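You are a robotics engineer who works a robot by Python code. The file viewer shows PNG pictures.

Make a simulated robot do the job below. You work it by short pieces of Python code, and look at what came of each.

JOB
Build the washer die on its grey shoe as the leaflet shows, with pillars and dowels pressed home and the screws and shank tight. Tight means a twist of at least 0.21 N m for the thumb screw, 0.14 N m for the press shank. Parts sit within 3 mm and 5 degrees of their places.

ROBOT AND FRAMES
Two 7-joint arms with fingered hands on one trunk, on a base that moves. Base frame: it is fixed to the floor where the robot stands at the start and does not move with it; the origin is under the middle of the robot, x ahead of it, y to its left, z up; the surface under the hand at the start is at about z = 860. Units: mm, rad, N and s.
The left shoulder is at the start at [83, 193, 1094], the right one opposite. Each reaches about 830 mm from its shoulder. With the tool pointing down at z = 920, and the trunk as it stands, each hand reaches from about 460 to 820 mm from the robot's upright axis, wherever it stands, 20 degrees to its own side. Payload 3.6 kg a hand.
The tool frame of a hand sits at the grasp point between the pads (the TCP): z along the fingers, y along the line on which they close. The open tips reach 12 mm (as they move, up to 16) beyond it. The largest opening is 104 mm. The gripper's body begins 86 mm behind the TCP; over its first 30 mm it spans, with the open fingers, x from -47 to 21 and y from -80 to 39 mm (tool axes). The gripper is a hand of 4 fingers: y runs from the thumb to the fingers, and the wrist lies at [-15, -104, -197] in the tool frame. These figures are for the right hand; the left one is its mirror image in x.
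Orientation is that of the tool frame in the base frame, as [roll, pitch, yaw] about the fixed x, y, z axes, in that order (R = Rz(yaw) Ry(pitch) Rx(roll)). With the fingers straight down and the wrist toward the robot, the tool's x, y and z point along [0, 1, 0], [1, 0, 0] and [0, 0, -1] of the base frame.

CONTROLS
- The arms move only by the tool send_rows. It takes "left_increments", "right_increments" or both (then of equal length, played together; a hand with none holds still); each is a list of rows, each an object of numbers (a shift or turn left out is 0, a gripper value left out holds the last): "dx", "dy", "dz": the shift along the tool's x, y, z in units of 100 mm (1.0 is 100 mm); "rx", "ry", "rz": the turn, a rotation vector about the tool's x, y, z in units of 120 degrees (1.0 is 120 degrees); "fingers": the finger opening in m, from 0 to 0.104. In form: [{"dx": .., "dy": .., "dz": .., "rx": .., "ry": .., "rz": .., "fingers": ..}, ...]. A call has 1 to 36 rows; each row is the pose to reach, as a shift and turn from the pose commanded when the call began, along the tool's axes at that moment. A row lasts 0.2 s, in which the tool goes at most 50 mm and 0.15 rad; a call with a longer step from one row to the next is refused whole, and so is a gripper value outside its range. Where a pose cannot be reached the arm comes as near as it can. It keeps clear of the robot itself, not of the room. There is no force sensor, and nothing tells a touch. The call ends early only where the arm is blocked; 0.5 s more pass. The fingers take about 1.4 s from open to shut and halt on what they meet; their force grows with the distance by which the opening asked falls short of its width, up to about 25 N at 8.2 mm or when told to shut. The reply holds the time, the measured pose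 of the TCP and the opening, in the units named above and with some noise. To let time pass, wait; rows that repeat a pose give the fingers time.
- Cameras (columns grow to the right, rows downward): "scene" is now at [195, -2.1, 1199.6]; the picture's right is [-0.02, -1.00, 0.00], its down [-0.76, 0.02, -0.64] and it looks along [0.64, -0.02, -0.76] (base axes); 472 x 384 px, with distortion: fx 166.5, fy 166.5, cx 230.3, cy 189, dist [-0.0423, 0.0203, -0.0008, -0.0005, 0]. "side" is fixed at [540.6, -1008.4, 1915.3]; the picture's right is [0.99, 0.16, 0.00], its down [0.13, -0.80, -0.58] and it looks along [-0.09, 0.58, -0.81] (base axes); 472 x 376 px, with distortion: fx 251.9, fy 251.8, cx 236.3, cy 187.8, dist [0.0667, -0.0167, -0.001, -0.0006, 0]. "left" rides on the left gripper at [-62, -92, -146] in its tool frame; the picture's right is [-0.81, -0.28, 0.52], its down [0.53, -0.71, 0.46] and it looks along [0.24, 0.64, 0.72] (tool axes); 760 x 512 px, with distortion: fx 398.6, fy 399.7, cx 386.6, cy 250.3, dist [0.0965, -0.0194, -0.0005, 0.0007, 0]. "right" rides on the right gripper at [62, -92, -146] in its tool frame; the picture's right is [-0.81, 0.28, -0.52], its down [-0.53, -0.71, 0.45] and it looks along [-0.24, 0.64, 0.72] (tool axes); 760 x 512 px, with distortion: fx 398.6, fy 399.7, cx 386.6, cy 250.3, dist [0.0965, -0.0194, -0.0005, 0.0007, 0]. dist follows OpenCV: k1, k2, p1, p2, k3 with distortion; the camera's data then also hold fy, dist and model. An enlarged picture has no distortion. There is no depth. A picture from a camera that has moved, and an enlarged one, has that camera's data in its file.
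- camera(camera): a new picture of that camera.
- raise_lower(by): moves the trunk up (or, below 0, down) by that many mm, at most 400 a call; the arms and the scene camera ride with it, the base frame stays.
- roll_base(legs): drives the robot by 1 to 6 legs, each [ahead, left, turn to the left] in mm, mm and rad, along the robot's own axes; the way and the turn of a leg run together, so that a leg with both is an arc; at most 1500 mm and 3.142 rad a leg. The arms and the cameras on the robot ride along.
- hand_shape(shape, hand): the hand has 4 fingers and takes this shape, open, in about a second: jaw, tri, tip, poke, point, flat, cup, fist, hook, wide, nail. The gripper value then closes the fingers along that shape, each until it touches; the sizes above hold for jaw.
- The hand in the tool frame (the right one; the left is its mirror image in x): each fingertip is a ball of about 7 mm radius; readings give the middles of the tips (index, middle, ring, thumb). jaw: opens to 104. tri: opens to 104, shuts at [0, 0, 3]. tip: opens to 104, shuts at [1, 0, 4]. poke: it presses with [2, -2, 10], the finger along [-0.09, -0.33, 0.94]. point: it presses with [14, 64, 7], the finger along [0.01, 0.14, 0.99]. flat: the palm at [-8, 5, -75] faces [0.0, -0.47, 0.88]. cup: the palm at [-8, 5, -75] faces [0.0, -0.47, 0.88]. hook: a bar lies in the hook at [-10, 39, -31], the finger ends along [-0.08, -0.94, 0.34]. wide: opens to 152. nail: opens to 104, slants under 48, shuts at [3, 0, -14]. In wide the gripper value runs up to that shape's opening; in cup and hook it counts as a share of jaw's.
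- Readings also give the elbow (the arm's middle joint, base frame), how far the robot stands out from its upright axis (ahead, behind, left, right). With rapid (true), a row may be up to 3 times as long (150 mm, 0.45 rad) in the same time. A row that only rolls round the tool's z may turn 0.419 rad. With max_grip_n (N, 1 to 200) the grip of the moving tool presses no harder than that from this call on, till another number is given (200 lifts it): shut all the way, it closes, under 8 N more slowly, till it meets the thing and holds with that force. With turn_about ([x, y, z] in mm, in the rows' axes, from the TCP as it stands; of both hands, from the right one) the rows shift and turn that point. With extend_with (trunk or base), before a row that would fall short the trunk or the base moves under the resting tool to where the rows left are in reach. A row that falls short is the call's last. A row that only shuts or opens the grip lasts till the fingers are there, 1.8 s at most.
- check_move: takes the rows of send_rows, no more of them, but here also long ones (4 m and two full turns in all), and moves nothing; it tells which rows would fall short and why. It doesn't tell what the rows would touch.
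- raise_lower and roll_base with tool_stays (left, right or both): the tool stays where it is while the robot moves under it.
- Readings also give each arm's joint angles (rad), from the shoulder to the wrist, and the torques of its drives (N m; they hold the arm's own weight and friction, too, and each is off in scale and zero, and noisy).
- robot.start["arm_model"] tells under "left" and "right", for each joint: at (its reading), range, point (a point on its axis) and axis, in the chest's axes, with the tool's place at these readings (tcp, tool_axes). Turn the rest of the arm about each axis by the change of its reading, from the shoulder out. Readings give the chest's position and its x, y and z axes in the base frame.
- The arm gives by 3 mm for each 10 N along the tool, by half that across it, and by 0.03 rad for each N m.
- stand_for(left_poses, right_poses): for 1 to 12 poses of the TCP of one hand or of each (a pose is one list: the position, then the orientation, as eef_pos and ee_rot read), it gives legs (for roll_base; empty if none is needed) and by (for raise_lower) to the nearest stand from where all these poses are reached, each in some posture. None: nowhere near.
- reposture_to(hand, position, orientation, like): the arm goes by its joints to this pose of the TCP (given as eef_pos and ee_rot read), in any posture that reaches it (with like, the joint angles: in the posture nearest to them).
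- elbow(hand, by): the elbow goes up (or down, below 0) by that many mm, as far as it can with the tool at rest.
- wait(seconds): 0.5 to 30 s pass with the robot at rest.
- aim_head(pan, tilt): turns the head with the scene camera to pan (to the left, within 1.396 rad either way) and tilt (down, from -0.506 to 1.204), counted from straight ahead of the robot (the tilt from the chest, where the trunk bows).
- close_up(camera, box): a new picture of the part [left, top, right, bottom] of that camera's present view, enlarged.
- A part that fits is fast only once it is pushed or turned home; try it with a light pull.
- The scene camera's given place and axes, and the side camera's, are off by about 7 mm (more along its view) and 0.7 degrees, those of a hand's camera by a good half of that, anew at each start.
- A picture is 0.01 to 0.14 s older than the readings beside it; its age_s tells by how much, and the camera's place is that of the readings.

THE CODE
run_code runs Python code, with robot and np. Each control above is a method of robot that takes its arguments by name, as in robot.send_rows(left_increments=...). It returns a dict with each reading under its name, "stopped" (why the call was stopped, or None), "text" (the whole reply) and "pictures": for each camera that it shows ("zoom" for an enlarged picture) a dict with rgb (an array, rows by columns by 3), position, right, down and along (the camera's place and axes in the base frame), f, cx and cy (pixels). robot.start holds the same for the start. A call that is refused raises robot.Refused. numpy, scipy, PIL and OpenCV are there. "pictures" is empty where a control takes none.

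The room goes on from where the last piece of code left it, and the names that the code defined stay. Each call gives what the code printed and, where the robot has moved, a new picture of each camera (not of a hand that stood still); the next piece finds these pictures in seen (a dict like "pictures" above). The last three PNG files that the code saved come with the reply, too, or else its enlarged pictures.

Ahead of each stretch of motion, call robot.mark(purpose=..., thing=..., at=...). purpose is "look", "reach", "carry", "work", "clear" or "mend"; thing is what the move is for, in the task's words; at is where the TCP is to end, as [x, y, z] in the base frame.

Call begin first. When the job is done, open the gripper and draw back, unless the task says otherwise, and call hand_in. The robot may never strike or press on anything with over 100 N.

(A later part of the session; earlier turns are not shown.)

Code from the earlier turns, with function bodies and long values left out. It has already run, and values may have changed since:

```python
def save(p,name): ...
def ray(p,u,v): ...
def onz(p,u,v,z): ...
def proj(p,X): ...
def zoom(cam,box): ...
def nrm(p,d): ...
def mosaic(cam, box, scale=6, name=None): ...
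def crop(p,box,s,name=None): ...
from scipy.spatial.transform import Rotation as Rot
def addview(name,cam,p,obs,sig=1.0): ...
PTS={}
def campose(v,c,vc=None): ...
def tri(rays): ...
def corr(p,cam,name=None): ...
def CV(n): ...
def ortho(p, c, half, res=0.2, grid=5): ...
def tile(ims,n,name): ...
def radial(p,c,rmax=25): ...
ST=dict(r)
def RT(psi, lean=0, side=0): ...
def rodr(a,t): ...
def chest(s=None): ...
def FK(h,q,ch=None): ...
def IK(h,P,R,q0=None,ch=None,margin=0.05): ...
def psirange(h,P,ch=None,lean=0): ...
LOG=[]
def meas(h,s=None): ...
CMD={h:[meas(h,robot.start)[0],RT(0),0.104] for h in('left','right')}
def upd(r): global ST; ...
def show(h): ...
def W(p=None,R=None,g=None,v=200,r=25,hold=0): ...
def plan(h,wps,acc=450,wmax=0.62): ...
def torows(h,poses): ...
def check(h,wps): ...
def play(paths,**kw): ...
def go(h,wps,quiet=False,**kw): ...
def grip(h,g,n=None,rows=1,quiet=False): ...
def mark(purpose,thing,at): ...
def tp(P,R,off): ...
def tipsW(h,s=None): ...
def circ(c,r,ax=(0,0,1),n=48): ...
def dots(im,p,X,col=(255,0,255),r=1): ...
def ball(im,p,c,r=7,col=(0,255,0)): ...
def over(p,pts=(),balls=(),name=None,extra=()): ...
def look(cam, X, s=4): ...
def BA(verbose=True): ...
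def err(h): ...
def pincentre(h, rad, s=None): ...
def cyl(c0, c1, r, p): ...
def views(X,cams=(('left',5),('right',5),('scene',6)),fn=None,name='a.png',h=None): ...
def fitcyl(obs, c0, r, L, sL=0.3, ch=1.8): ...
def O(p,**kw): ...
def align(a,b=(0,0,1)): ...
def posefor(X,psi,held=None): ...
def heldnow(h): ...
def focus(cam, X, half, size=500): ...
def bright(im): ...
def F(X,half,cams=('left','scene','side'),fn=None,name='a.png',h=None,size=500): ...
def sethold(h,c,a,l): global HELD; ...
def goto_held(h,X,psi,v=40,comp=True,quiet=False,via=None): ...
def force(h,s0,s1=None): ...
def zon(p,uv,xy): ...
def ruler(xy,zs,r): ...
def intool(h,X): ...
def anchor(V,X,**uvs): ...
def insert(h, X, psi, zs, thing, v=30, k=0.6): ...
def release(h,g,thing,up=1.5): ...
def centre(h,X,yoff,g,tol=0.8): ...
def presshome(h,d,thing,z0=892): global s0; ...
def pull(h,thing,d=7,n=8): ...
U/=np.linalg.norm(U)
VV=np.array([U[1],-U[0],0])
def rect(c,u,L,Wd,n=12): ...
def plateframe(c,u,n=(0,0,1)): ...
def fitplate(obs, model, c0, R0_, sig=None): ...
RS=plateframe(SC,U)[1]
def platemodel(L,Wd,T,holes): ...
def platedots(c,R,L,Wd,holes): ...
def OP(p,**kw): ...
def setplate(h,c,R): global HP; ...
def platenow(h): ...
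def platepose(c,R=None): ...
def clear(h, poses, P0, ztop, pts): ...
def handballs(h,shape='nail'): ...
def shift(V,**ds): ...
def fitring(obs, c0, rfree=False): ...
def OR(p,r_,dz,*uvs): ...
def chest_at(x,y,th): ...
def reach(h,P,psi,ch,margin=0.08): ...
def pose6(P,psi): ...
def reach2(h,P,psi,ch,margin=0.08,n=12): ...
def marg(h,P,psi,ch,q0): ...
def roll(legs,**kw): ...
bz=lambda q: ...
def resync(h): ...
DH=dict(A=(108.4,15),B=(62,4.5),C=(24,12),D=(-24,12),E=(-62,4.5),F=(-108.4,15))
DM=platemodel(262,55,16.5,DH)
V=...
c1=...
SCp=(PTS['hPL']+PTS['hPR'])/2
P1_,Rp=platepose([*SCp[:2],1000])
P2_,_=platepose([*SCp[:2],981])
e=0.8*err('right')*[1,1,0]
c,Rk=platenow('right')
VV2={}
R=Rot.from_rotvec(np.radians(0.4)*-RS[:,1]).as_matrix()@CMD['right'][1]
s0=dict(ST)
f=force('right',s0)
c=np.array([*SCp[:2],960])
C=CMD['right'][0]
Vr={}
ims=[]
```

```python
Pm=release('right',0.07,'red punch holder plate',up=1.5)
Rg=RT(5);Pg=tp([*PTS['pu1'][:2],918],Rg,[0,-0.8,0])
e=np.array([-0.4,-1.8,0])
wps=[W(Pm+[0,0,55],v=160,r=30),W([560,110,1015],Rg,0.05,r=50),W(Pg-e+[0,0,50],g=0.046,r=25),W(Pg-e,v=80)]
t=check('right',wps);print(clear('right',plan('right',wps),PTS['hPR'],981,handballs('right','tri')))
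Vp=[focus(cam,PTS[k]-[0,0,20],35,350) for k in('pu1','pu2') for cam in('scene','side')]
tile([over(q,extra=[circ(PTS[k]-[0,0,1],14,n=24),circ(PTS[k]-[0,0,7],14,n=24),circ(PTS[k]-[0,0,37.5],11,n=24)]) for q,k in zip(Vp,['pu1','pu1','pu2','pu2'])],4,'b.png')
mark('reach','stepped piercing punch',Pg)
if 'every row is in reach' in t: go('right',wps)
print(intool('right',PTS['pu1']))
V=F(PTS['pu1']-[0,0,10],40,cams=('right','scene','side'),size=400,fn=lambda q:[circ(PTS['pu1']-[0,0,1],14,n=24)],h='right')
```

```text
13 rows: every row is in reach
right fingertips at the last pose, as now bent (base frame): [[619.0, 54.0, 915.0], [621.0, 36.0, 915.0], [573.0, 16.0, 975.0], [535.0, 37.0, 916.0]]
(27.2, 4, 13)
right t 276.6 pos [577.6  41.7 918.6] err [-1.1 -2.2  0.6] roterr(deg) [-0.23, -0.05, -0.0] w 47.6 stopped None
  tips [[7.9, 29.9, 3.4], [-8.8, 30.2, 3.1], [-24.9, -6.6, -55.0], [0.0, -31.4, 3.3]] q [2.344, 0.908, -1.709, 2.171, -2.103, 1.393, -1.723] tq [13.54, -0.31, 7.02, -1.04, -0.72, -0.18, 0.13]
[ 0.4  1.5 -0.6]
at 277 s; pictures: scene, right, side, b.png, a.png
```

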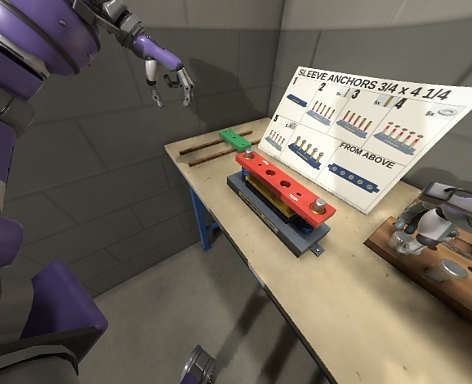

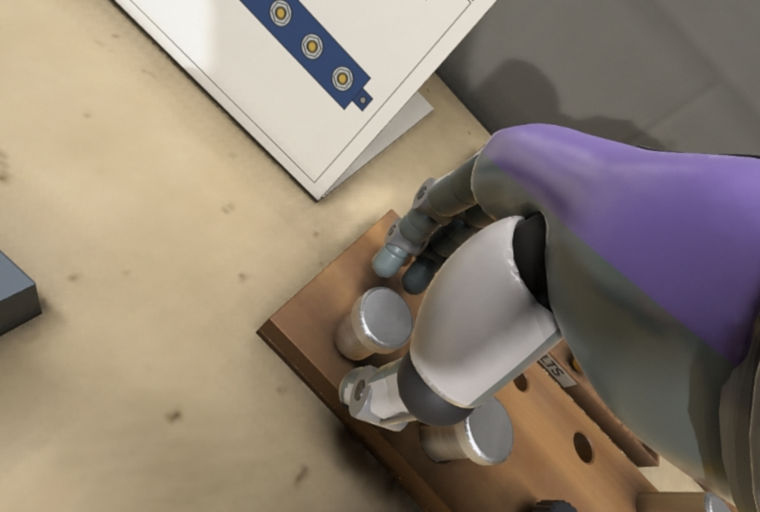

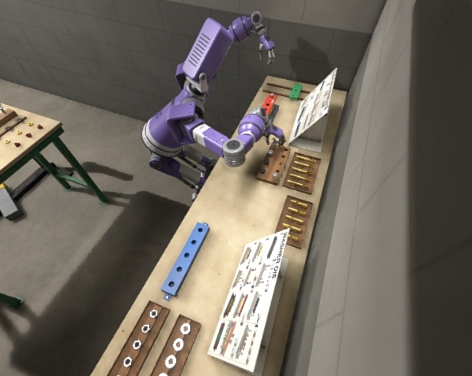

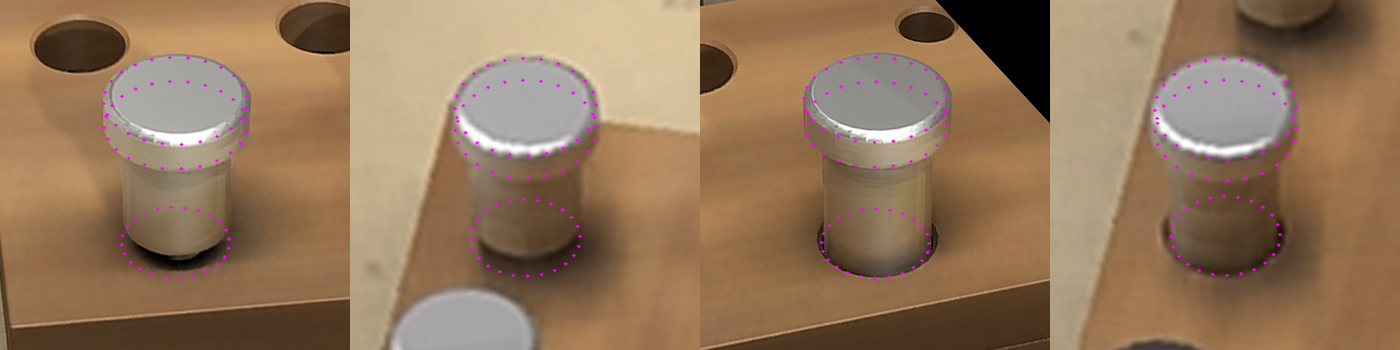

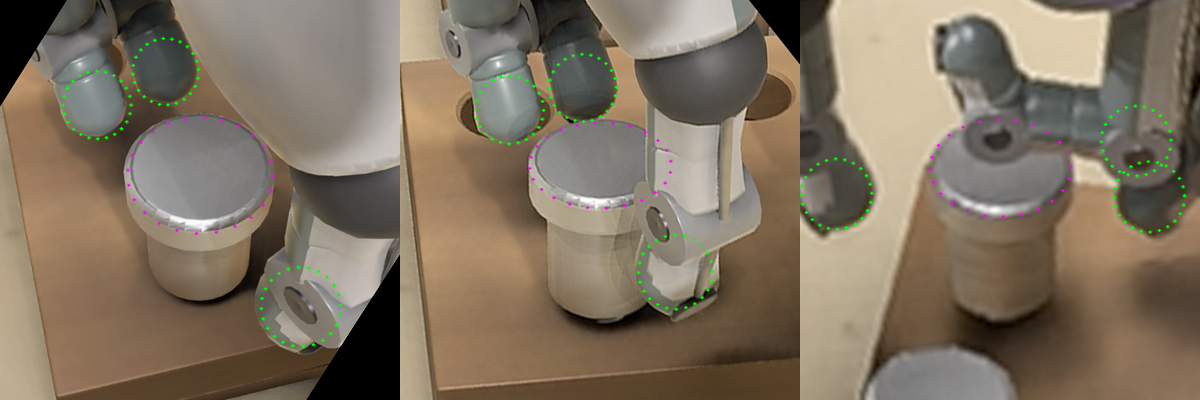

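```python
go('right',[W(CMD['right'][0]+[0.5,0,-1.5],g=0.038,v=15)],quiet=True)
grip('right',0.0,n=8);pc=pincentre('right',14);print(pc)
P,R=meas('right');it=intool('right',PTS['pu1'])
HELD=dict(b=np.array([(pc[0]+it[0])/2,pc[1],P[2]-865.3]),a=np.array([0,0,1.]),L=54)
PTS['rC']=np.array([*(SCp+24*U)[:2],962.]);PTS['rD']=np.array([*(SCp-24*U)[:2],962.])
Pp,Rp=posefor(PTS['rC']+[0,0,4],15);C=CMD['right'][0];e=np.array([-0.4,-1.8,0])
wps=[W(C+[0,0,22],v=60,r=5),W(C+[0,5,110],r=40),W([545,170,1060],Rp,r=50),W(Pp-e+[0,0,35],r=25),W(Pp-e,v=60)]
t=check('right',wps+[W(Pp-[0,0,45])]);print(clear('right',plan('right',wps),PTS['hPR'],981,[(0,0,45,12),(0,0,25,12)]))
if 'every row is in reach' in t and pc[2]>17:
    mark('carry','stepped piercing punch',Pp-[0,0,44])
    go('right',wps);c,a,b=heldnow('right');print(pincentre('right',14))
    V=F(b+[0,0,22],42,cams=('right','scene','side'),fn=lambda q:[circ(c+a,14,a,24),cyl(c+7*a,c+34*a,11,q),cyl(c+34*a,b,5,q),circ(PTS['rC'],12.2,n=24)])
```

```text
right t 278.4 pos [578.6  41.4 916.3] err [-0.6 -2.5 -0.2] roterr(deg) [-0.22, -0.17, -0.0] w 22.8 stopped None
  tips [[8.4, 18.8, 3.8], [-8.9, 18.8, 3.8], [-25.2, -7.9, -56.6], [0.1, -19.9, 3.8]] q [2.34, 0.908, -1.71, 2.173, -2.107, 1.391, -1.723] tq [13.15, -1.02, 6.82, -0.39, -0.62, -0.16, 0.16]
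[-0.2  0.4 20.3]
18 rows: every row is in reach
right fingertips at the last pose, as now bent (base frame): [[528.0, 333.0, 968.0], [532.0, 315.0, 968.0], [512.0, 294.0, 1029.0], [493.0, 314.0, 969.0]]
(42.5, 8, 0)
right t 282.0 pos [ 511.6  320.7 1017. ] err [-1.7 -3.   0. ] roterr(deg) [0.09, 0.12, 0.08] w 21.8 stopped None
  tips [[8.1, 17.9, 4.0], [-8.9, 17.5, 3.0], [-24.4, -4.8, -65.1], [1.3, -18.9, 2.4]] q [2.52, 0.04, -1.581, 1.621, -1.841, 1.511, -1.627] tq [16.04, 2.48, 7.02, -2.28, -0.91, -0.19, 0.18]
[ 0.   0.4 19.3]
at 282 s; pictures: scene, right, side, a.png
```

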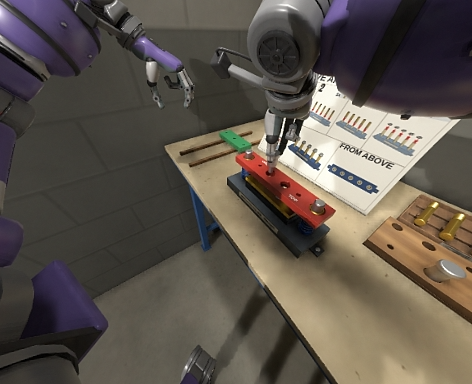

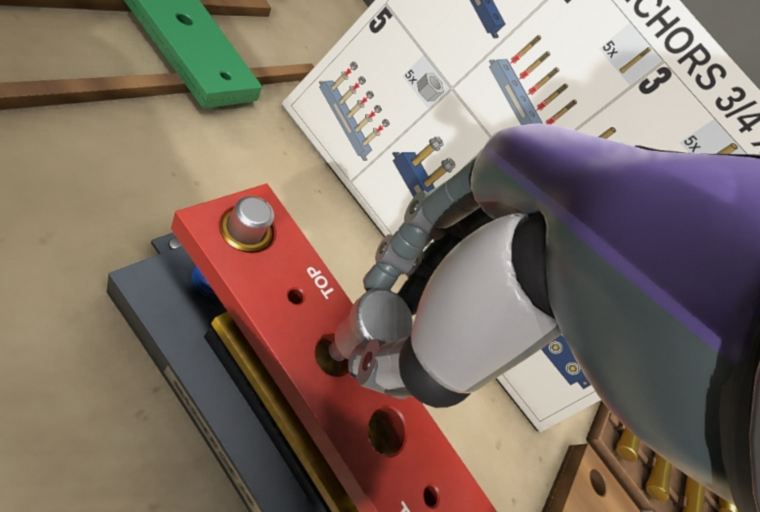

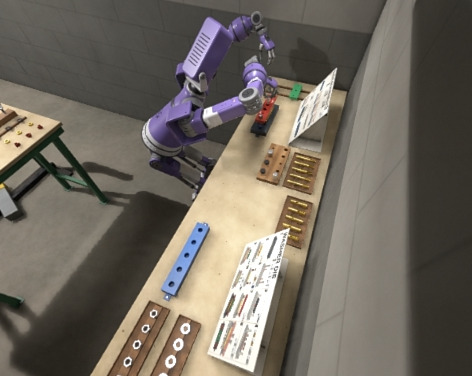

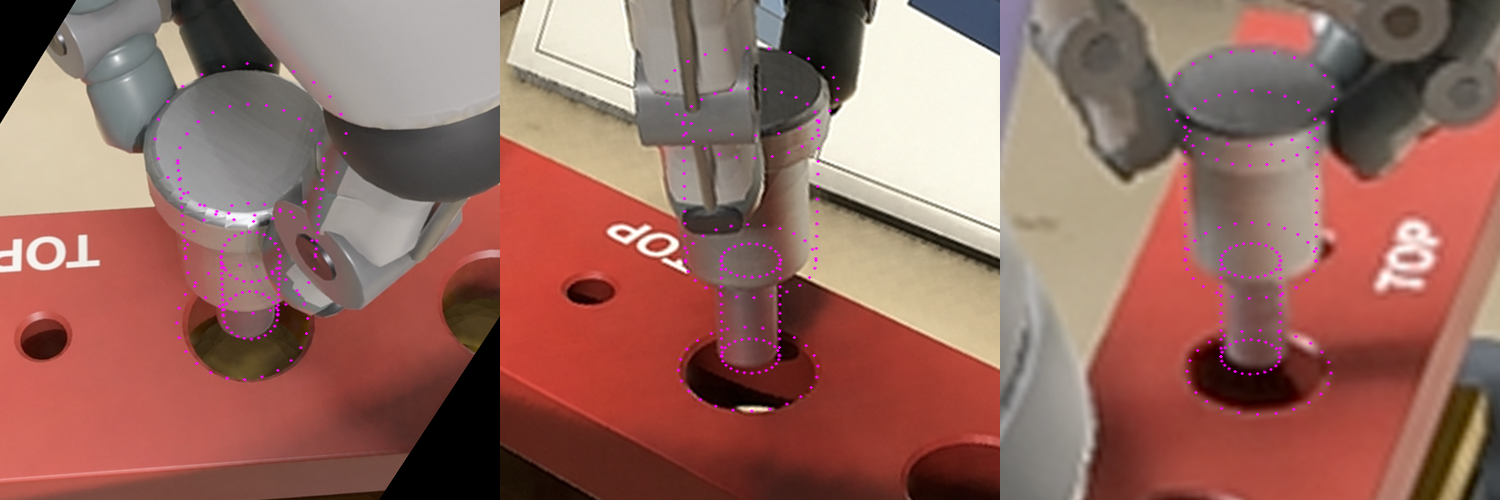

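```python
C=CMD['right'][0]+[0.6,-0.3,0];s0=dict(ST)
go('right',[W(C+[0,0,-20],v=45,r=1),W(C+[0,0,-33],v=22)],quiet=True);f=force('right',s0);print(err('right'),f,ST['right_gripper_width'])
if f[2]>-4 and err('right')[2]<3:
    go('right',[W(C+[0,0,-44],v=25)]);print(force('right',s0),heldnow('right')[0])
V=F(PTS['rC']+[0,0,5],36,cams=('right','scene','side'),size=380)
```

```text
[-1.5 -2.1  0. ] [-0.9 -0.8  0.6] 21.6
right t 284.4 pos [513.4 321.6 974.7] err [-0.5 -1.8  1.7] roterr(deg) [0.1, 0.06, 0.08] w 21.6 stopped None
  tips [[8.1, 17.9, 4.0], [-9.8, 18.7, 4.1], [-24.4, -4.8, -65.1], [0.1, -18.6, 2.9]] q [2.456, 0.037, -1.641, 1.66, -1.915, 1.47, -1.566] tq [13.92, 0.99, 6.28, -2.09, -0.67, -0.52, 0.26]
[ 0.4  3.5 -5. ] [513.7 321.9 977.7]
at 284 s; pictures: scene, right, side, a.png
```

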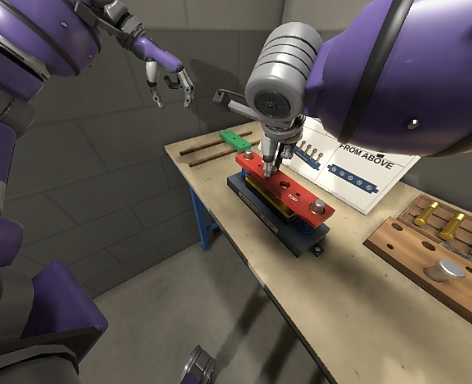

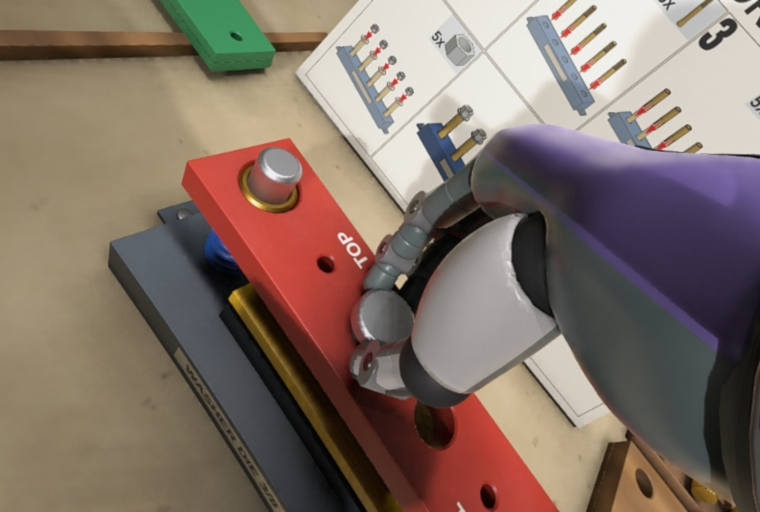

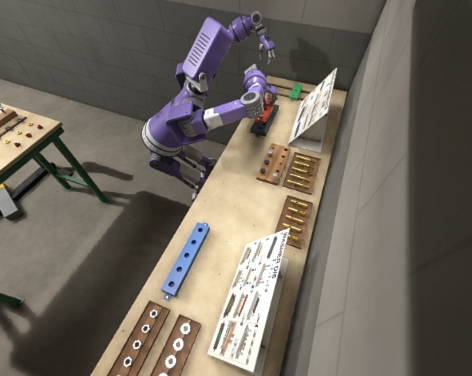

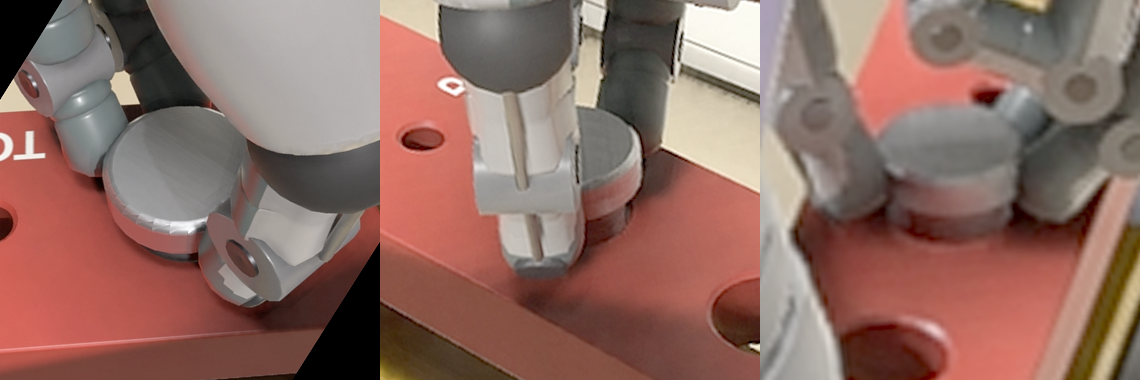

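```python
Pm=release('right',0.044,'stepped piercing punch',up=1)
V=F(PTS['rC']+[0,0,5],36,cams=('right','scene','side'),size=350,fn=lambda q:[circ(PTS['rC']+[0,0,6],14,n=24)])
```

```text
at 286 s; pictures: scene, right, side, a.png
```

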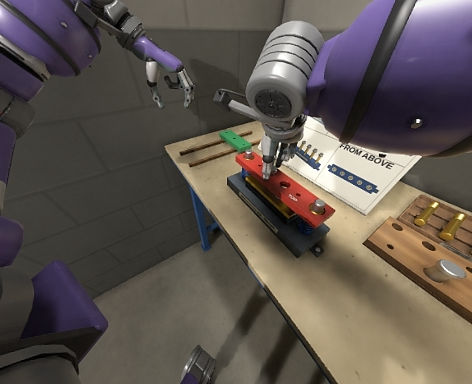

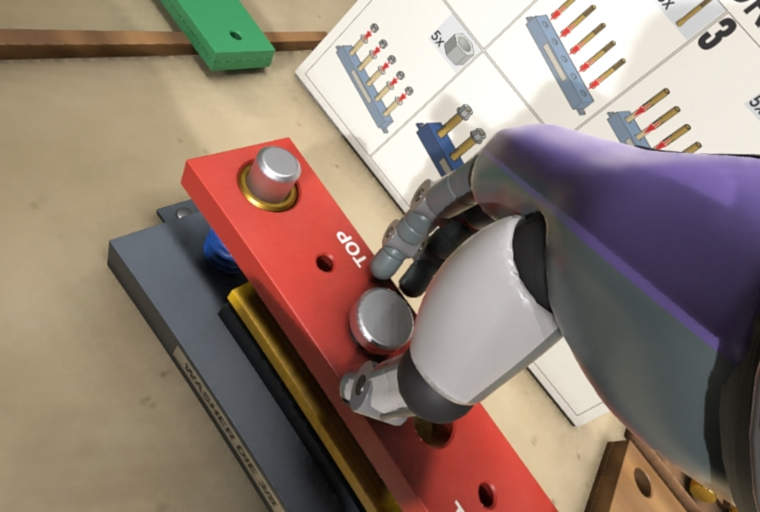

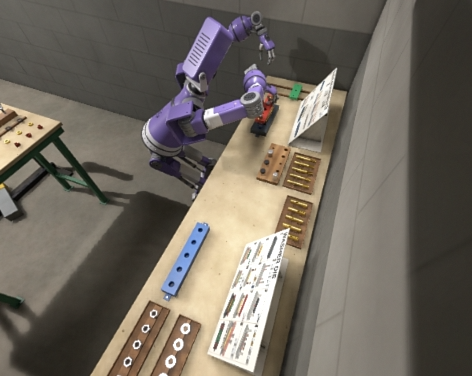

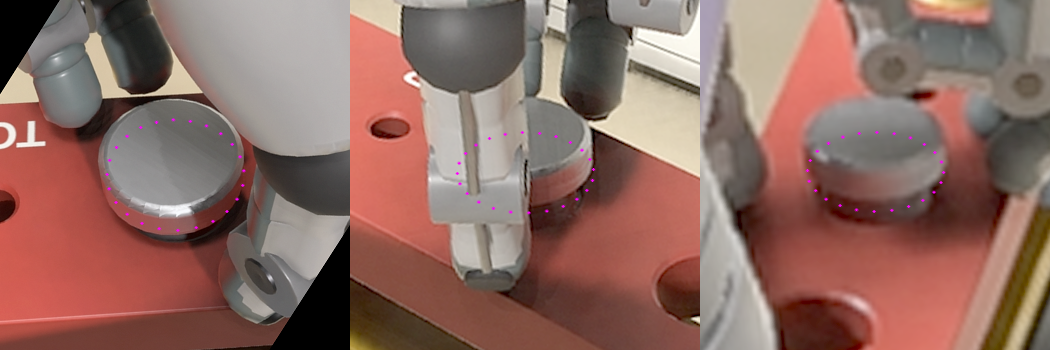

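```python
X=np.array([*PTS['rC'][:2],924.])
V=F(X,30,cams=('scene','left','right'),size=450,fn=lambda q:[circ(X,7.3,n=20)])
```

```text
at 286 s; pictures: a.png
```

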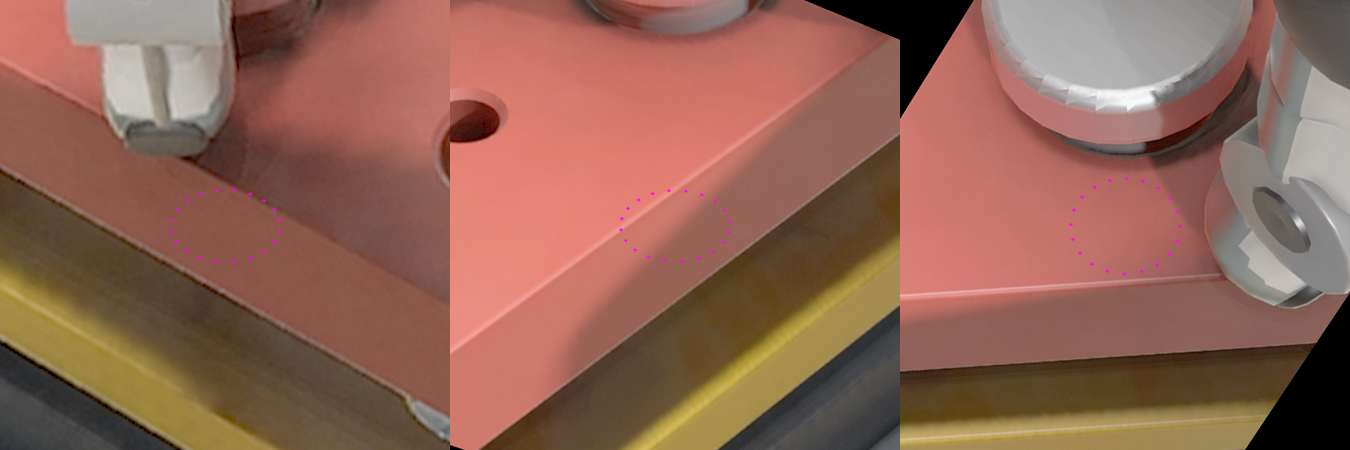

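```python
C=CMD['right'][0];R=CMD['right'][1];Pm=meas('right')[0]
tgt=np.array([*PTS['rC'][:2],992.])-err('right')*[1,1,0]
mark('work','stepped piercing punch',[*PTS['rC'][:2],979])
go('right',[W([C[0],C[1],990],v=60,r=3),W(tgt,g=0.004,v=10,hold=2)],max_grip_n=10);s0=dict(ST)
go('right',[W(tgt+[0,0,-11],v=20)]);print(force('right',s0))
V=F(PTS['rC']+[0,0,5],36,cams=('right','scene','side'),size=350,fn=lambda q:[circ(PTS['rC']+[0,0,6],14,n=24)])
```

```text
right t 287.2 pos [510.3 321.2 993.1] err [-2.3 -1.4  1.1] roterr(deg) [0.09, 0.12, 0.08] w 14.9 stopped None
  tips [[8.3, 12.1, 3.6], [-9.1, 15.8, 3.9], [-24.9, -6.3, -55.5], [-0.4, -15.2, 2.9]] q [2.484, 0.04, -1.613, 1.651, -1.883, 1.491, -1.587] tq [15.75, 1.99, 6.45, -2.36, -0.7, -0.11, 0.11]
right t 288.4 pos [511.5 320.6 987.6] err [-1.1 -2.   6.6] roterr(deg) [0.3, -0.25, 0.08] w 2.9 stopped None
  tips [[7.0, 6.1, 3.5], [-8.9, 6.2, 1.7], [-25.2, -7.3, -58.0], [0.9, -4.6, 2.3]] q [2.475, 0.042, -1.621, 1.662, -1.901, 1.482, -1.573] tq [10.17, 1.15, 3.09, -0.08, 0.93, 0.15, 0.0]
[ -2.5  -2.5 -11.3]
at 288 s; pictures: scene, right, side, a.png
```

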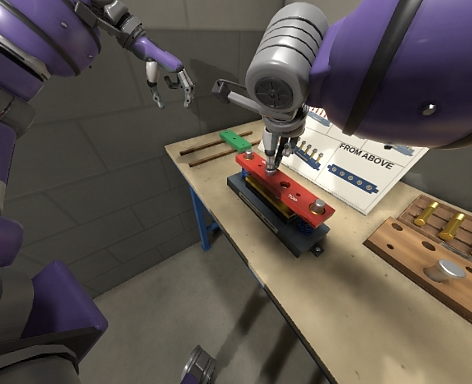

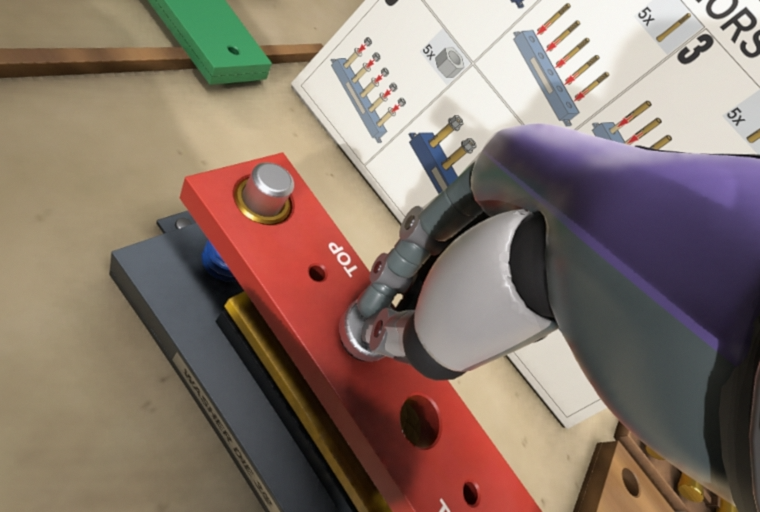

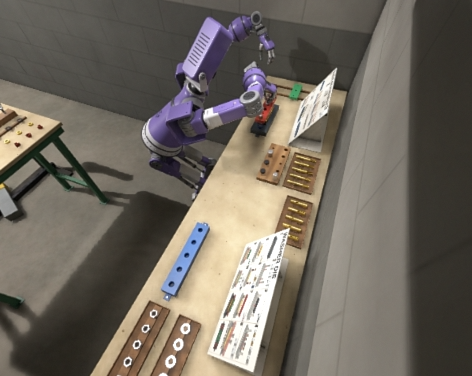

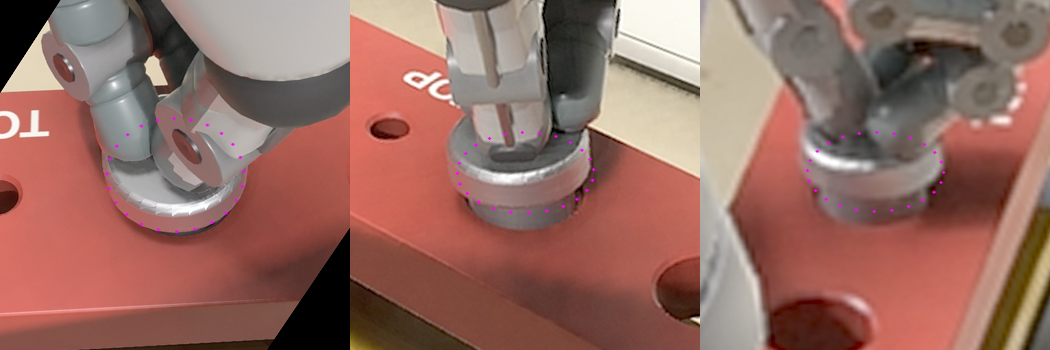

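```python
X=PTS['rC']+[0,0,6]
V=F(X,22,cams=('right','scene','left','side'),size=440,fn=lambda q:[circ(PTS['rC'],12.2,n=24),circ(PTS['rC']+[0,0,8.5],14,n=24)])
for k in V: print(k,np.degrees(np.arctan2(V[k]['right'][1],V[k]['right'][0])).round(),end=' ')
```

```text
right -106.0 scene -63.0 left -151.0 side 1.0
at 288 s; pictures: a.png
```

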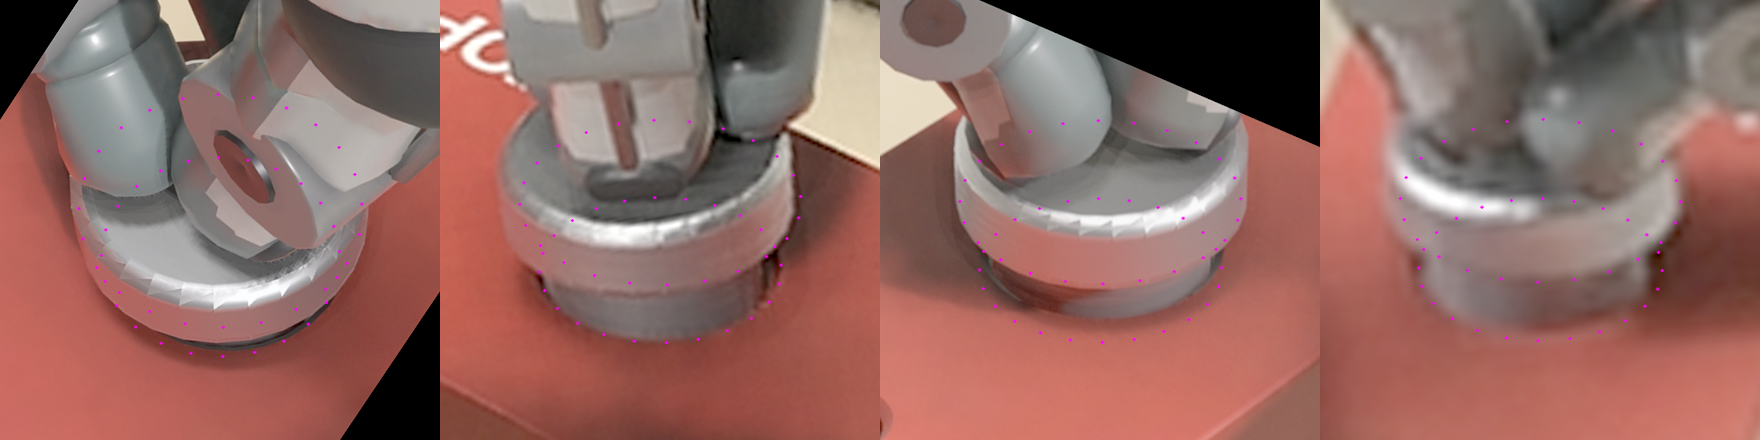

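```python
show('right'); show('left')
print(CMD)
print({k:np.round(v,1) for k,v in PTS.items()})
```

```text
right t 288.4 pos [511.5 320.6 987.6] err [-1.1 -2.   6.6] roterr(deg) [0.3, -0.25, 0.08] w 2.9 stopped None
  tips [[7.0, 6.1, 3.5], [-8.9, 6.2, 1.7], [-25.2, -7.3, -58.0], [0.9, -4.6, 2.3]] q [2.475, 0.042, -1.621, 1.662, -1.901, 1.482, -1.573] tq [10.17, 1.15, 3.09, -0.08, 0.93, 0.15, 0.0]
left t 288.4 pos [ 460.   619.4 1065.8] err [-1.8 -1.6  0.8] roterr(deg) [-0.15, -0.22, -0.08] w 48.7 stopped None
  tips [[-8.4, 31.8, 3.5], [9.3, 32.4, 4.0], [24.9, -6.3, -54.7], [0.0, -33.4, 3.1]] q [2.374, 1.3, -1.283, 1.279, 1.937, -1.593, -0.698] tq [9.51, -3.09, 5.69, 0.57, 0.41, 0.5, -0.11]
{'left': [array([ 461.8,  621. , 1065. ]), array([[ 0.6,  0.8,  0. ],
       [ 0.8, -0.6, -0. ],
       [-0. ,  0. , -1. ]]), np.float64(0.05)], 'right': [array([512.6, 322.6, 981. ]), array([[-0.3,  1. ,  0. ],
       [ 1. ,  0.3,  0. ],
       [ 0. ,  0. , -1. ]]), np.float64(0.004000000000000024)]}
{'sFL': array([489.6, 445.7, 890.3]), 'sBL': array([586.5, 424.7, 890.3]), 'sBR': array([526.7, 151.8, 890.3]), 'sFR': array([429.9, 172.9, 890.2]), 'sFRb': array([429.6, 172.7, 861.3]), 'sBRb': array([527.2, 151.5, 861.3]), 'sFLb': array([489.6, 446. , 861.3]), 'hPL': array([531.2, 404.5, 890.3]), 'hDL': array([521.8, 359.2, 890.3]), 'hDR': array([494.9, 238.3, 890.3]), 'hPR': array([485.1, 193.2, 890.3]), 'gFL': array([678. , 683.7, 890.5]), 'gBL': array([732. , 672.3, 890.5]), 'gBR': array([698.2, 519.6, 890.5]), 'gFR': array([644.3, 531.1, 890.5]), 'gL': array([701.9, 663.5, 890.5]), 'gM': array([688.5, 602.6, 890.5]), 'gR': array([674.9, 541.5, 890.5]), 'ring1': array([628.8, 352. , 869.1]), 'P1': array([650.5,  39.4, 977.4]), 'P2': array([638.3, -15.2, 977.3]), 'pu1': array([579.1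,  42.2, 919.2]), 'pu2': array([565.3, -22.4, 918.7]), 'rBL': array([676.7,  56.6, 881.8]), 'rFL': array([565.5,  81.3, 881.8]), 'rFLb': array([565.7,  81.3, 861.3]), 'Dw1': array([626.3, -69.8, 925.4]), 'Dw2': array([ 614.3, -124.8,  925.6]), 'shank': array([ 602.7, -179.4,  920.9]), 'sc1': array([551.7, -87.1, 904.2]), 'sc2': array([ 537.2, -151.3,  904.2]), 'rFR': array([ 507.5, -182. ,  881.9]), 'rBR': array([ 618.9, -206.4,  881.9]), 'rFRb': array([ 507.5, -182.2,  861.3]), 'y1': array([494.7, -54.9, 870.4]), 'y2': array([ 481.2, -108.6,  870.4]), 'y3': array([330.7, -70.4, 870.4]), 'y4': array([344.3, -16.1, 870.4]), 'yA': array([473.1, -77.7, 870.5]), 'yB': array([436.1, -68.2, 870.5]), 'yC': array([389.7, -56.3, 870.5]), 'yD': array([352.8, -46.8, 870.5]), 'dieS': array([ 346.5, -185.3,  876.3]), 'dBL': array([ 550.8, -302.1,  878.1]), 'dieL': array([ 346.8, -260.3,  877.4]), 'ring2': array([ 418.4, -369.1,  869.2]), 'bush1': array([ 263.3, -442.8,  883.5]), 'bush2': array([ 404.4, -656.9,  882.5]), 'sp1': array([ 428.3, -232.8,  907.5]), 'sp2': array([ 432.5, -310. ,  907.4]), 'dFL': array([ 496.6, -292.8,  878.2]), 'dFR': array([ 449. , -549.5,  878. ]), 'dBR': array([ 503.1, -560.9,  878.2]), 'dA': array([ 519.2, -319.4,  878.2]), 'dB': array([ 511. , -364.5,  878.1]), 'dC': array([ 504.1, -402.2,  878.1]), 'dD': array([ 495.1, -449.5,  878.1]), 'dE': array([ 488.1, -486.7,  878.1]), 'dF': array([ 479.7, -532.5,  878.1]), 'i1': array([ 630.6, -147.4,  956. ]), 'm1': array([ 640.2, -133.1,  955.8]), 'kR': array([492.5, 581.3, 889.7]), 'kB': array([500.6, 619. , 889. ]), 'kS': array([511.1, 665.7, 889.3]), 'kFR': array([462.9, 574. , 887.4]), 'kBR': array([516.7, 561.5, 888.3]), 'PRt': array([485.1, 193.2, 981. ]), 'PLt': array([531.2, 404.5, 981. ]), 'DLt': array([521.8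, 359.1, 930. ]), 'DRt': array([495. , 238.1, 930. ]), 'pS': array([513.5, 322.1, 906.3]), 'pB': array([503.3, 275.2, 906.3]), 'i2': array([ 444.4, -370. ,  885.5]), 'rC': array([513.2, 322.3, 962. ]), 'rD': array([503. , 275.4, 962. ])}
at 288 s; pictures: none, as the robot has not moved
```

```python
X=np.array([513.2,322.3,955.])
out=F(X,45,('right','scene','left','side'),name='a.png',size=600)
for c,q in out.items(): print(c, np.round(q['position'],0), np.round(q['along'],2))
im=robot.camera(camera='right')['pictures']['right']['rgb']
from PIL import Image
Image.fromarray(im).save('b.png')
```

```text
right [ 407.  353. 1130.] [ 0.5 -0.1 -0.8]
scene [ 220.  171. 1210.] [ 0.7  0.4 -0.6]
left [ 347.  621. 1214.] [ 0.4 -0.7 -0.6]
side [  539. -1007.  1920.] [-0.   0.8 -0.6]
at 288 s; pictures: b.png
```

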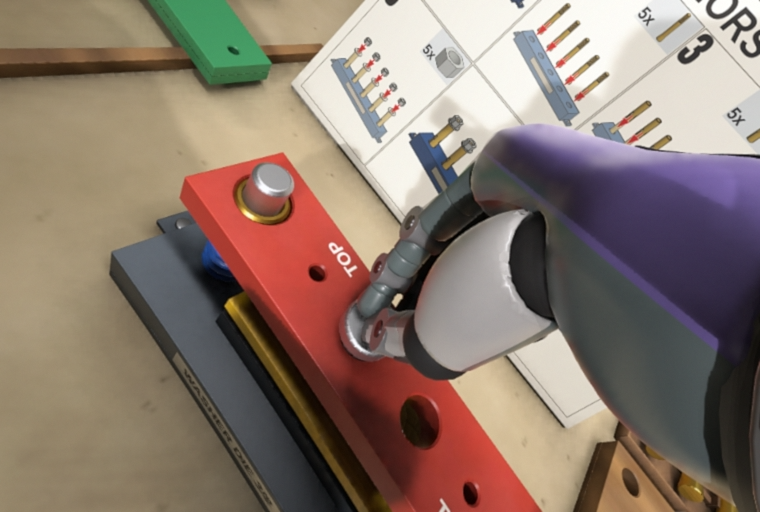

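View a.png

```text
The path a.png is not an absolute path, it should start with `/`. Maybe you meant /a.png?
```

```python
import os
print(os.getcwd(), [f for f in os.listdir('.') if f.endswith('png')][:50])
out=F(X,45,('right','scene','left','side'),name='a.png',size=500)
```

```text
/workdir/runs/start0 ['a.png', 'c.png', 'd.png', 'b.png']
at 288 s; pictures: a.png
```

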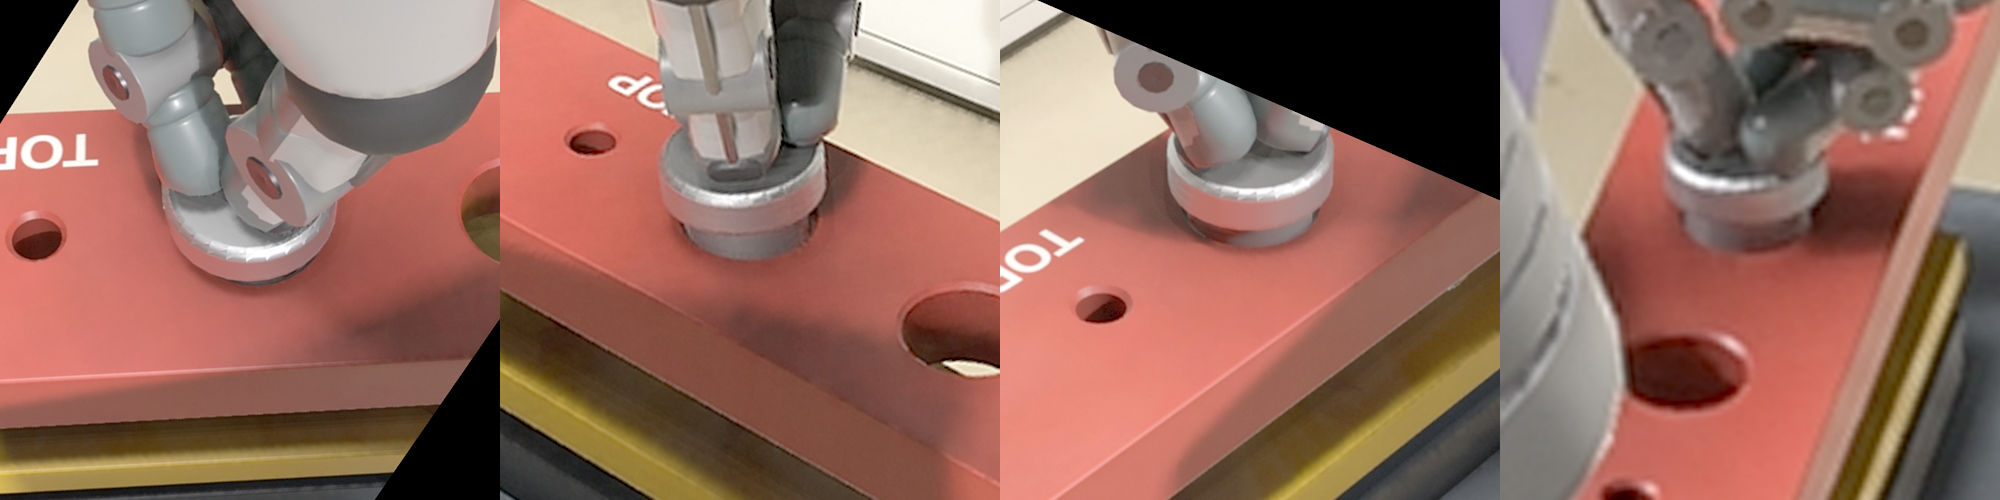

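```python
print(HELD)
X=np.array([513.2,322.3,968.])
def fn(q): return [circ([513.2,322.3,962],12.5),circ([513.2,322.3,977],13),circ([513.2,322.3,970],14)]
out=F(X,28,('right','scene','left','side'),fn=fn,name='a.png',h='right',size=500)
for k in LOG[-12:]:
    try: print(k['time'] if 'time' in k else list(k.keys())[:3], np.round(meas('right',k)[0],1), k['right_gripper_width'])
    except Exception as e: print(type(k),e)
```

```text
{'b': array([ 0.3,  0.4, 51. ]), 'a': array([0., 0., 1.]), 'L': 54}
['stopped', 't', 'left_eef_pos'] [507.8 297.6 956.9] 40.0
['stopped', 't', 'left_eef_pos'] [507.8 297.8 956.5] 40.0
['stopped', 't', 'left_eef_pos'] [505.7 294.4 956.8] 70.9
['stopped', 't', 'left_eef_pos'] [577.6  41.7 918.6] 47.6
['stopped', 't', 'left_eef_pos'] [578.5  41.4 916.2] 39.3
['stopped', 't', 'left_eef_pos'] [578.6  41.4 916.3] 22.8
['stopped', 't', 'left_eef_pos'] [ 511.6  320.7 1017. ] 21.8
['stopped', 't', 'left_eef_pos'] [512.4 321.3 984. ] 21.6
['stopped', 't', 'left_eef_pos'] [513.4 321.6 974.7] 21.6
['stopped', 't', 'left_eef_pos'] [514.  321.3 974.8] 42.2
['stopped', 't', 'left_eef_pos'] [510.3 321.2 993.1] 14.9
['stopped', 't', 'left_eef_pos'] [511.5 320.6 987.6] 2.9
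at 288 s; pictures: a.png
```

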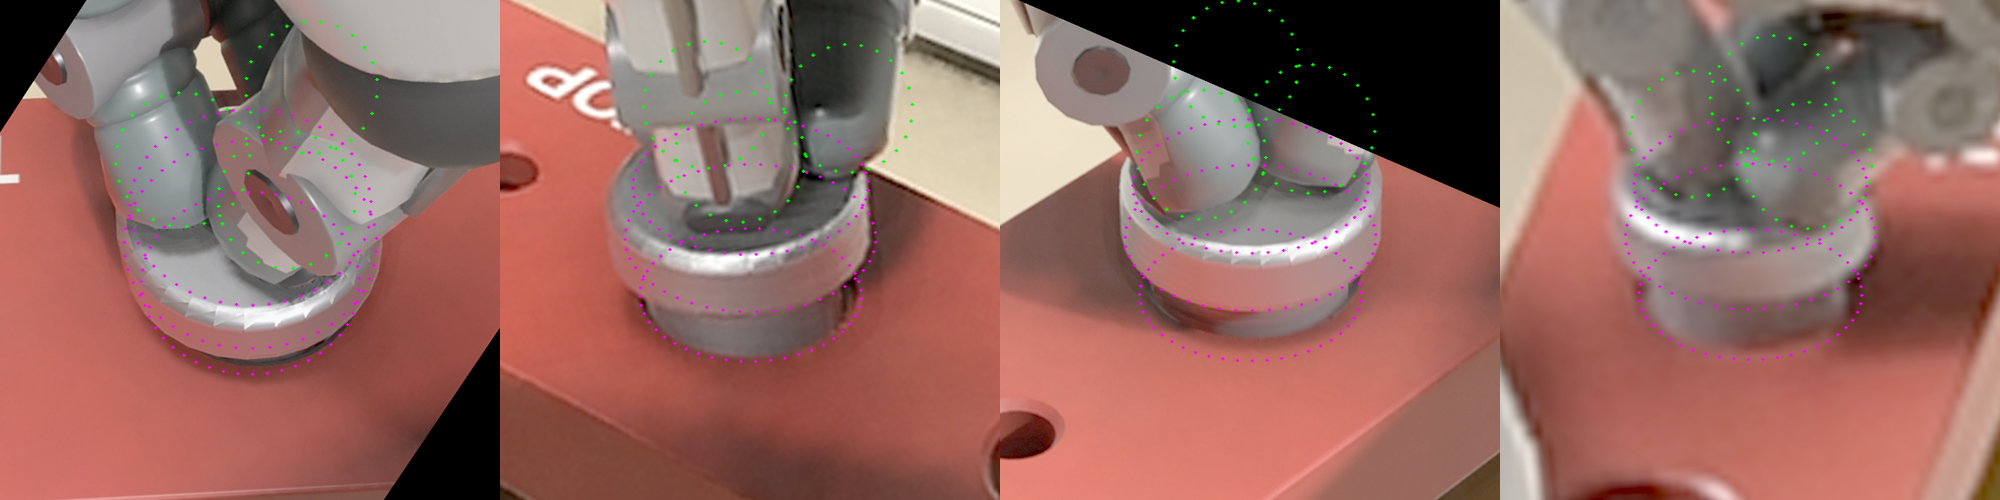

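```python
d=np.array([np.cos(np.radians(-63)),np.sin(np.radians(-63)),0])
P0=CMD['right'][0].copy()
T=P0+3.5*d;T[2]=984.5
mark('mend','stepped punch',T)
go('right',[W(P0+[0,0,3]+0.7*d,v=12,r=1),W(T,v=6,hold=1)])
out=F(X,28,('right','scene','left','side'),fn=fn,name='a.png',size=500)
```

```text
right t 289.9 pos [511.8 316.9 988.8] err [-2.4 -2.6  4.3] roterr(deg) [0.19, -0.04, -0.03] w 5.9 stopped None
  tips [[9.1, 9.9, 3.6], [-8.8, 8.9, 3.1], [-25.4, -7.2, -55.9], [0.2, -11.6, 2.8]] q [2.475, 0.056, -1.621, 1.669, -1.895, 1.482, -1.581] tq [13.09, 2.09, 4.31, -1.51, 0.04, 0.21, 0.07]
at 290 s; pictures: scene, right, side, a.png
```

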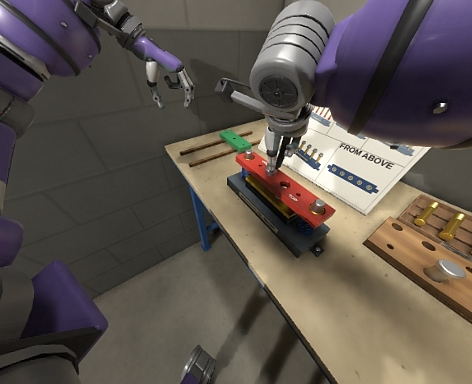

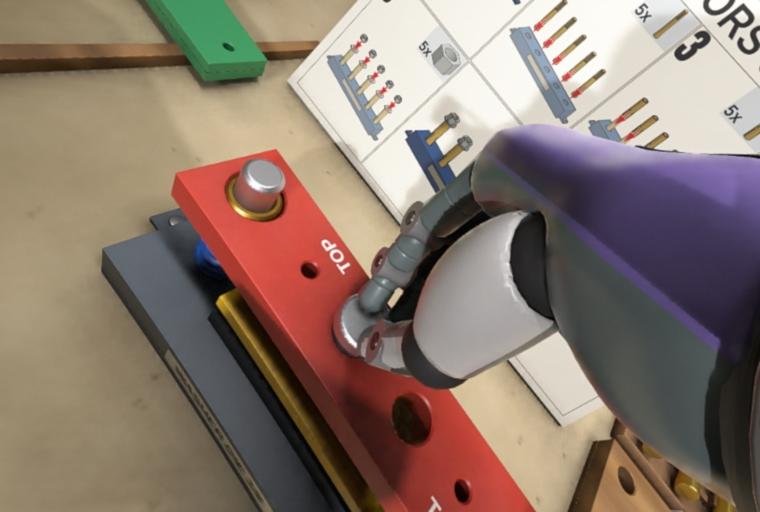

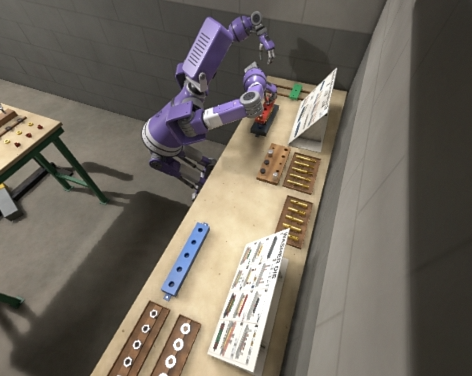

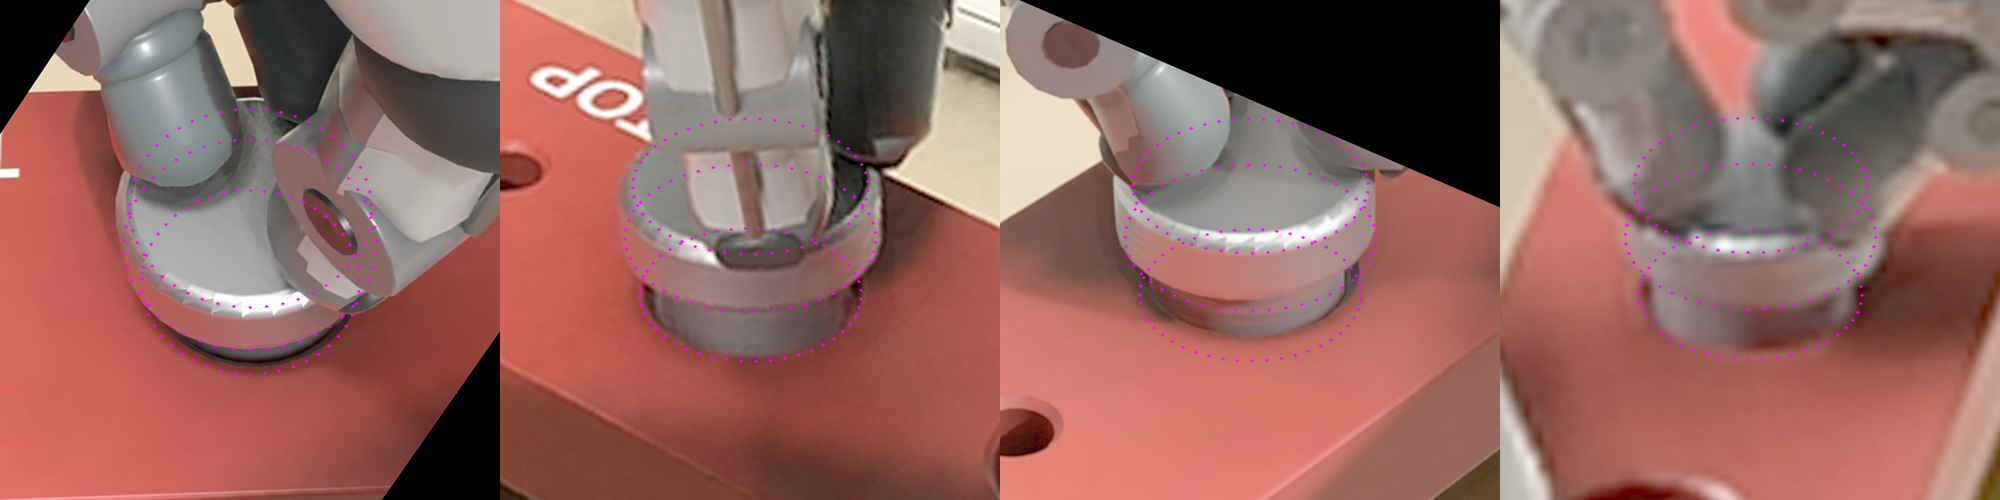

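```python
resync('left')
tipX=np.array([513.2,322.3,924.])
for P,psi,lean in [((440,560,930),-45,15),((440,540,930),-40,20),((425,520,930),-35,25),((450,580,925),-50,10),((440,540,925),-45,10),((430,530,925),-40,0)]:
    R=RT(psi,lean);cam=np.array(P)+R@np.array([-62,-92,-146.]);d=tipX-cam
    al=R@np.array([.24,.64,.72]);rt=R@np.array([-.81,-.28,.52]);dn=R@np.array([.53,-.71,.46])
    px=(386+399*d@rt/(d@al),250+399*d@dn/(d@al))
    el=np.degrees(np.arctan(-d[2]/(d[:2]@VV[:2])))
    print(P,psi,lean,'cam',np.round(cam),'px',np.round(px),'eff elev',round(el,1),'obl',round(np.degrees(np.arctan2(-d[:2]@U[:2],d[:2]@VV[:2])),1))
    check('left',[W(P,R)])
```

```text
(440, 560, 930) -45 15 cam [ 307.  606. 1047.] px [468.  72.] eff elev 25.2 obl 41.6
6 rows: every row is in reach
left fingertips at the last pose, as now bent (base frame): [[457.0, 531.0, 934.0], [469.0, 543.0, 934.0], [443.0, 592.0, 981.0], [418.0, 581.0, 918.0]]
(440, 540, 930) -40 20 cam [ 296.  580. 1036.] px [491.  94.] eff elev 22.7 obl 37.5
6 rows: every row is in reach
left fingertips at the last pose, as now bent (base frame): [[459.0, 512.0, 937.0], [470.0, 526.0, 937.0], [437.0, 575.0, 979.0], [417.0, 559.0, 916.0]]
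(425, 520, 930) -35 25 cam [ 271.  552. 1023.] px [495. 121.] eff elev 19.2 obl 31.2
6 rows: every row is in reach
left fingertips at the last pose, as now bent (base frame): [[445.0, 495.0, 940.0], [456.0, 509.0, 940.0], [415.0, 557.0, 977.0], [402.0, 536.0, 913.0]]
(450, 580, 925) -50 10 cam [ 328.  629. 1053.] px [448.  40.] eff elev 27.6 obl 46.6
6 rows: every row is in reach
left fingertips at the last pose, as now bent (base frame): [[464.0, 549.0, 926.0], [478.0, 561.0, 926.0], [459.0, 608.0, 978.0], [430.0, 604.0, 916.0]]
(440, 540, 925) -45 10 cam [ 314.  578. 1053.] px [444.  62.] eff elev 27.4 obl 39.8
6 rows: every row is in reach
left fingertips at the last pose, as now bent (base frame): [[457.0, 510.0, 926.0], [469.0, 523.0, 926.0], [446.0, 569.0, 978.0], [418.0, 562.0, 916.0]]
(430, 530, 925) -40 0 cam [ 320.  542. 1071.] px [430.  21.] eff elev 31.9 obl 36.3
6 rows: every row is in reach
left fingertips at the last pose, as now bent (base frame): [[449.0, 502.0, 921.0], [461.0, 516.0, 921.0], [441.0, 553.0, 980.0], [405.0, 551.0, 922.0]]
at 290 s; pictures: scene, side
```

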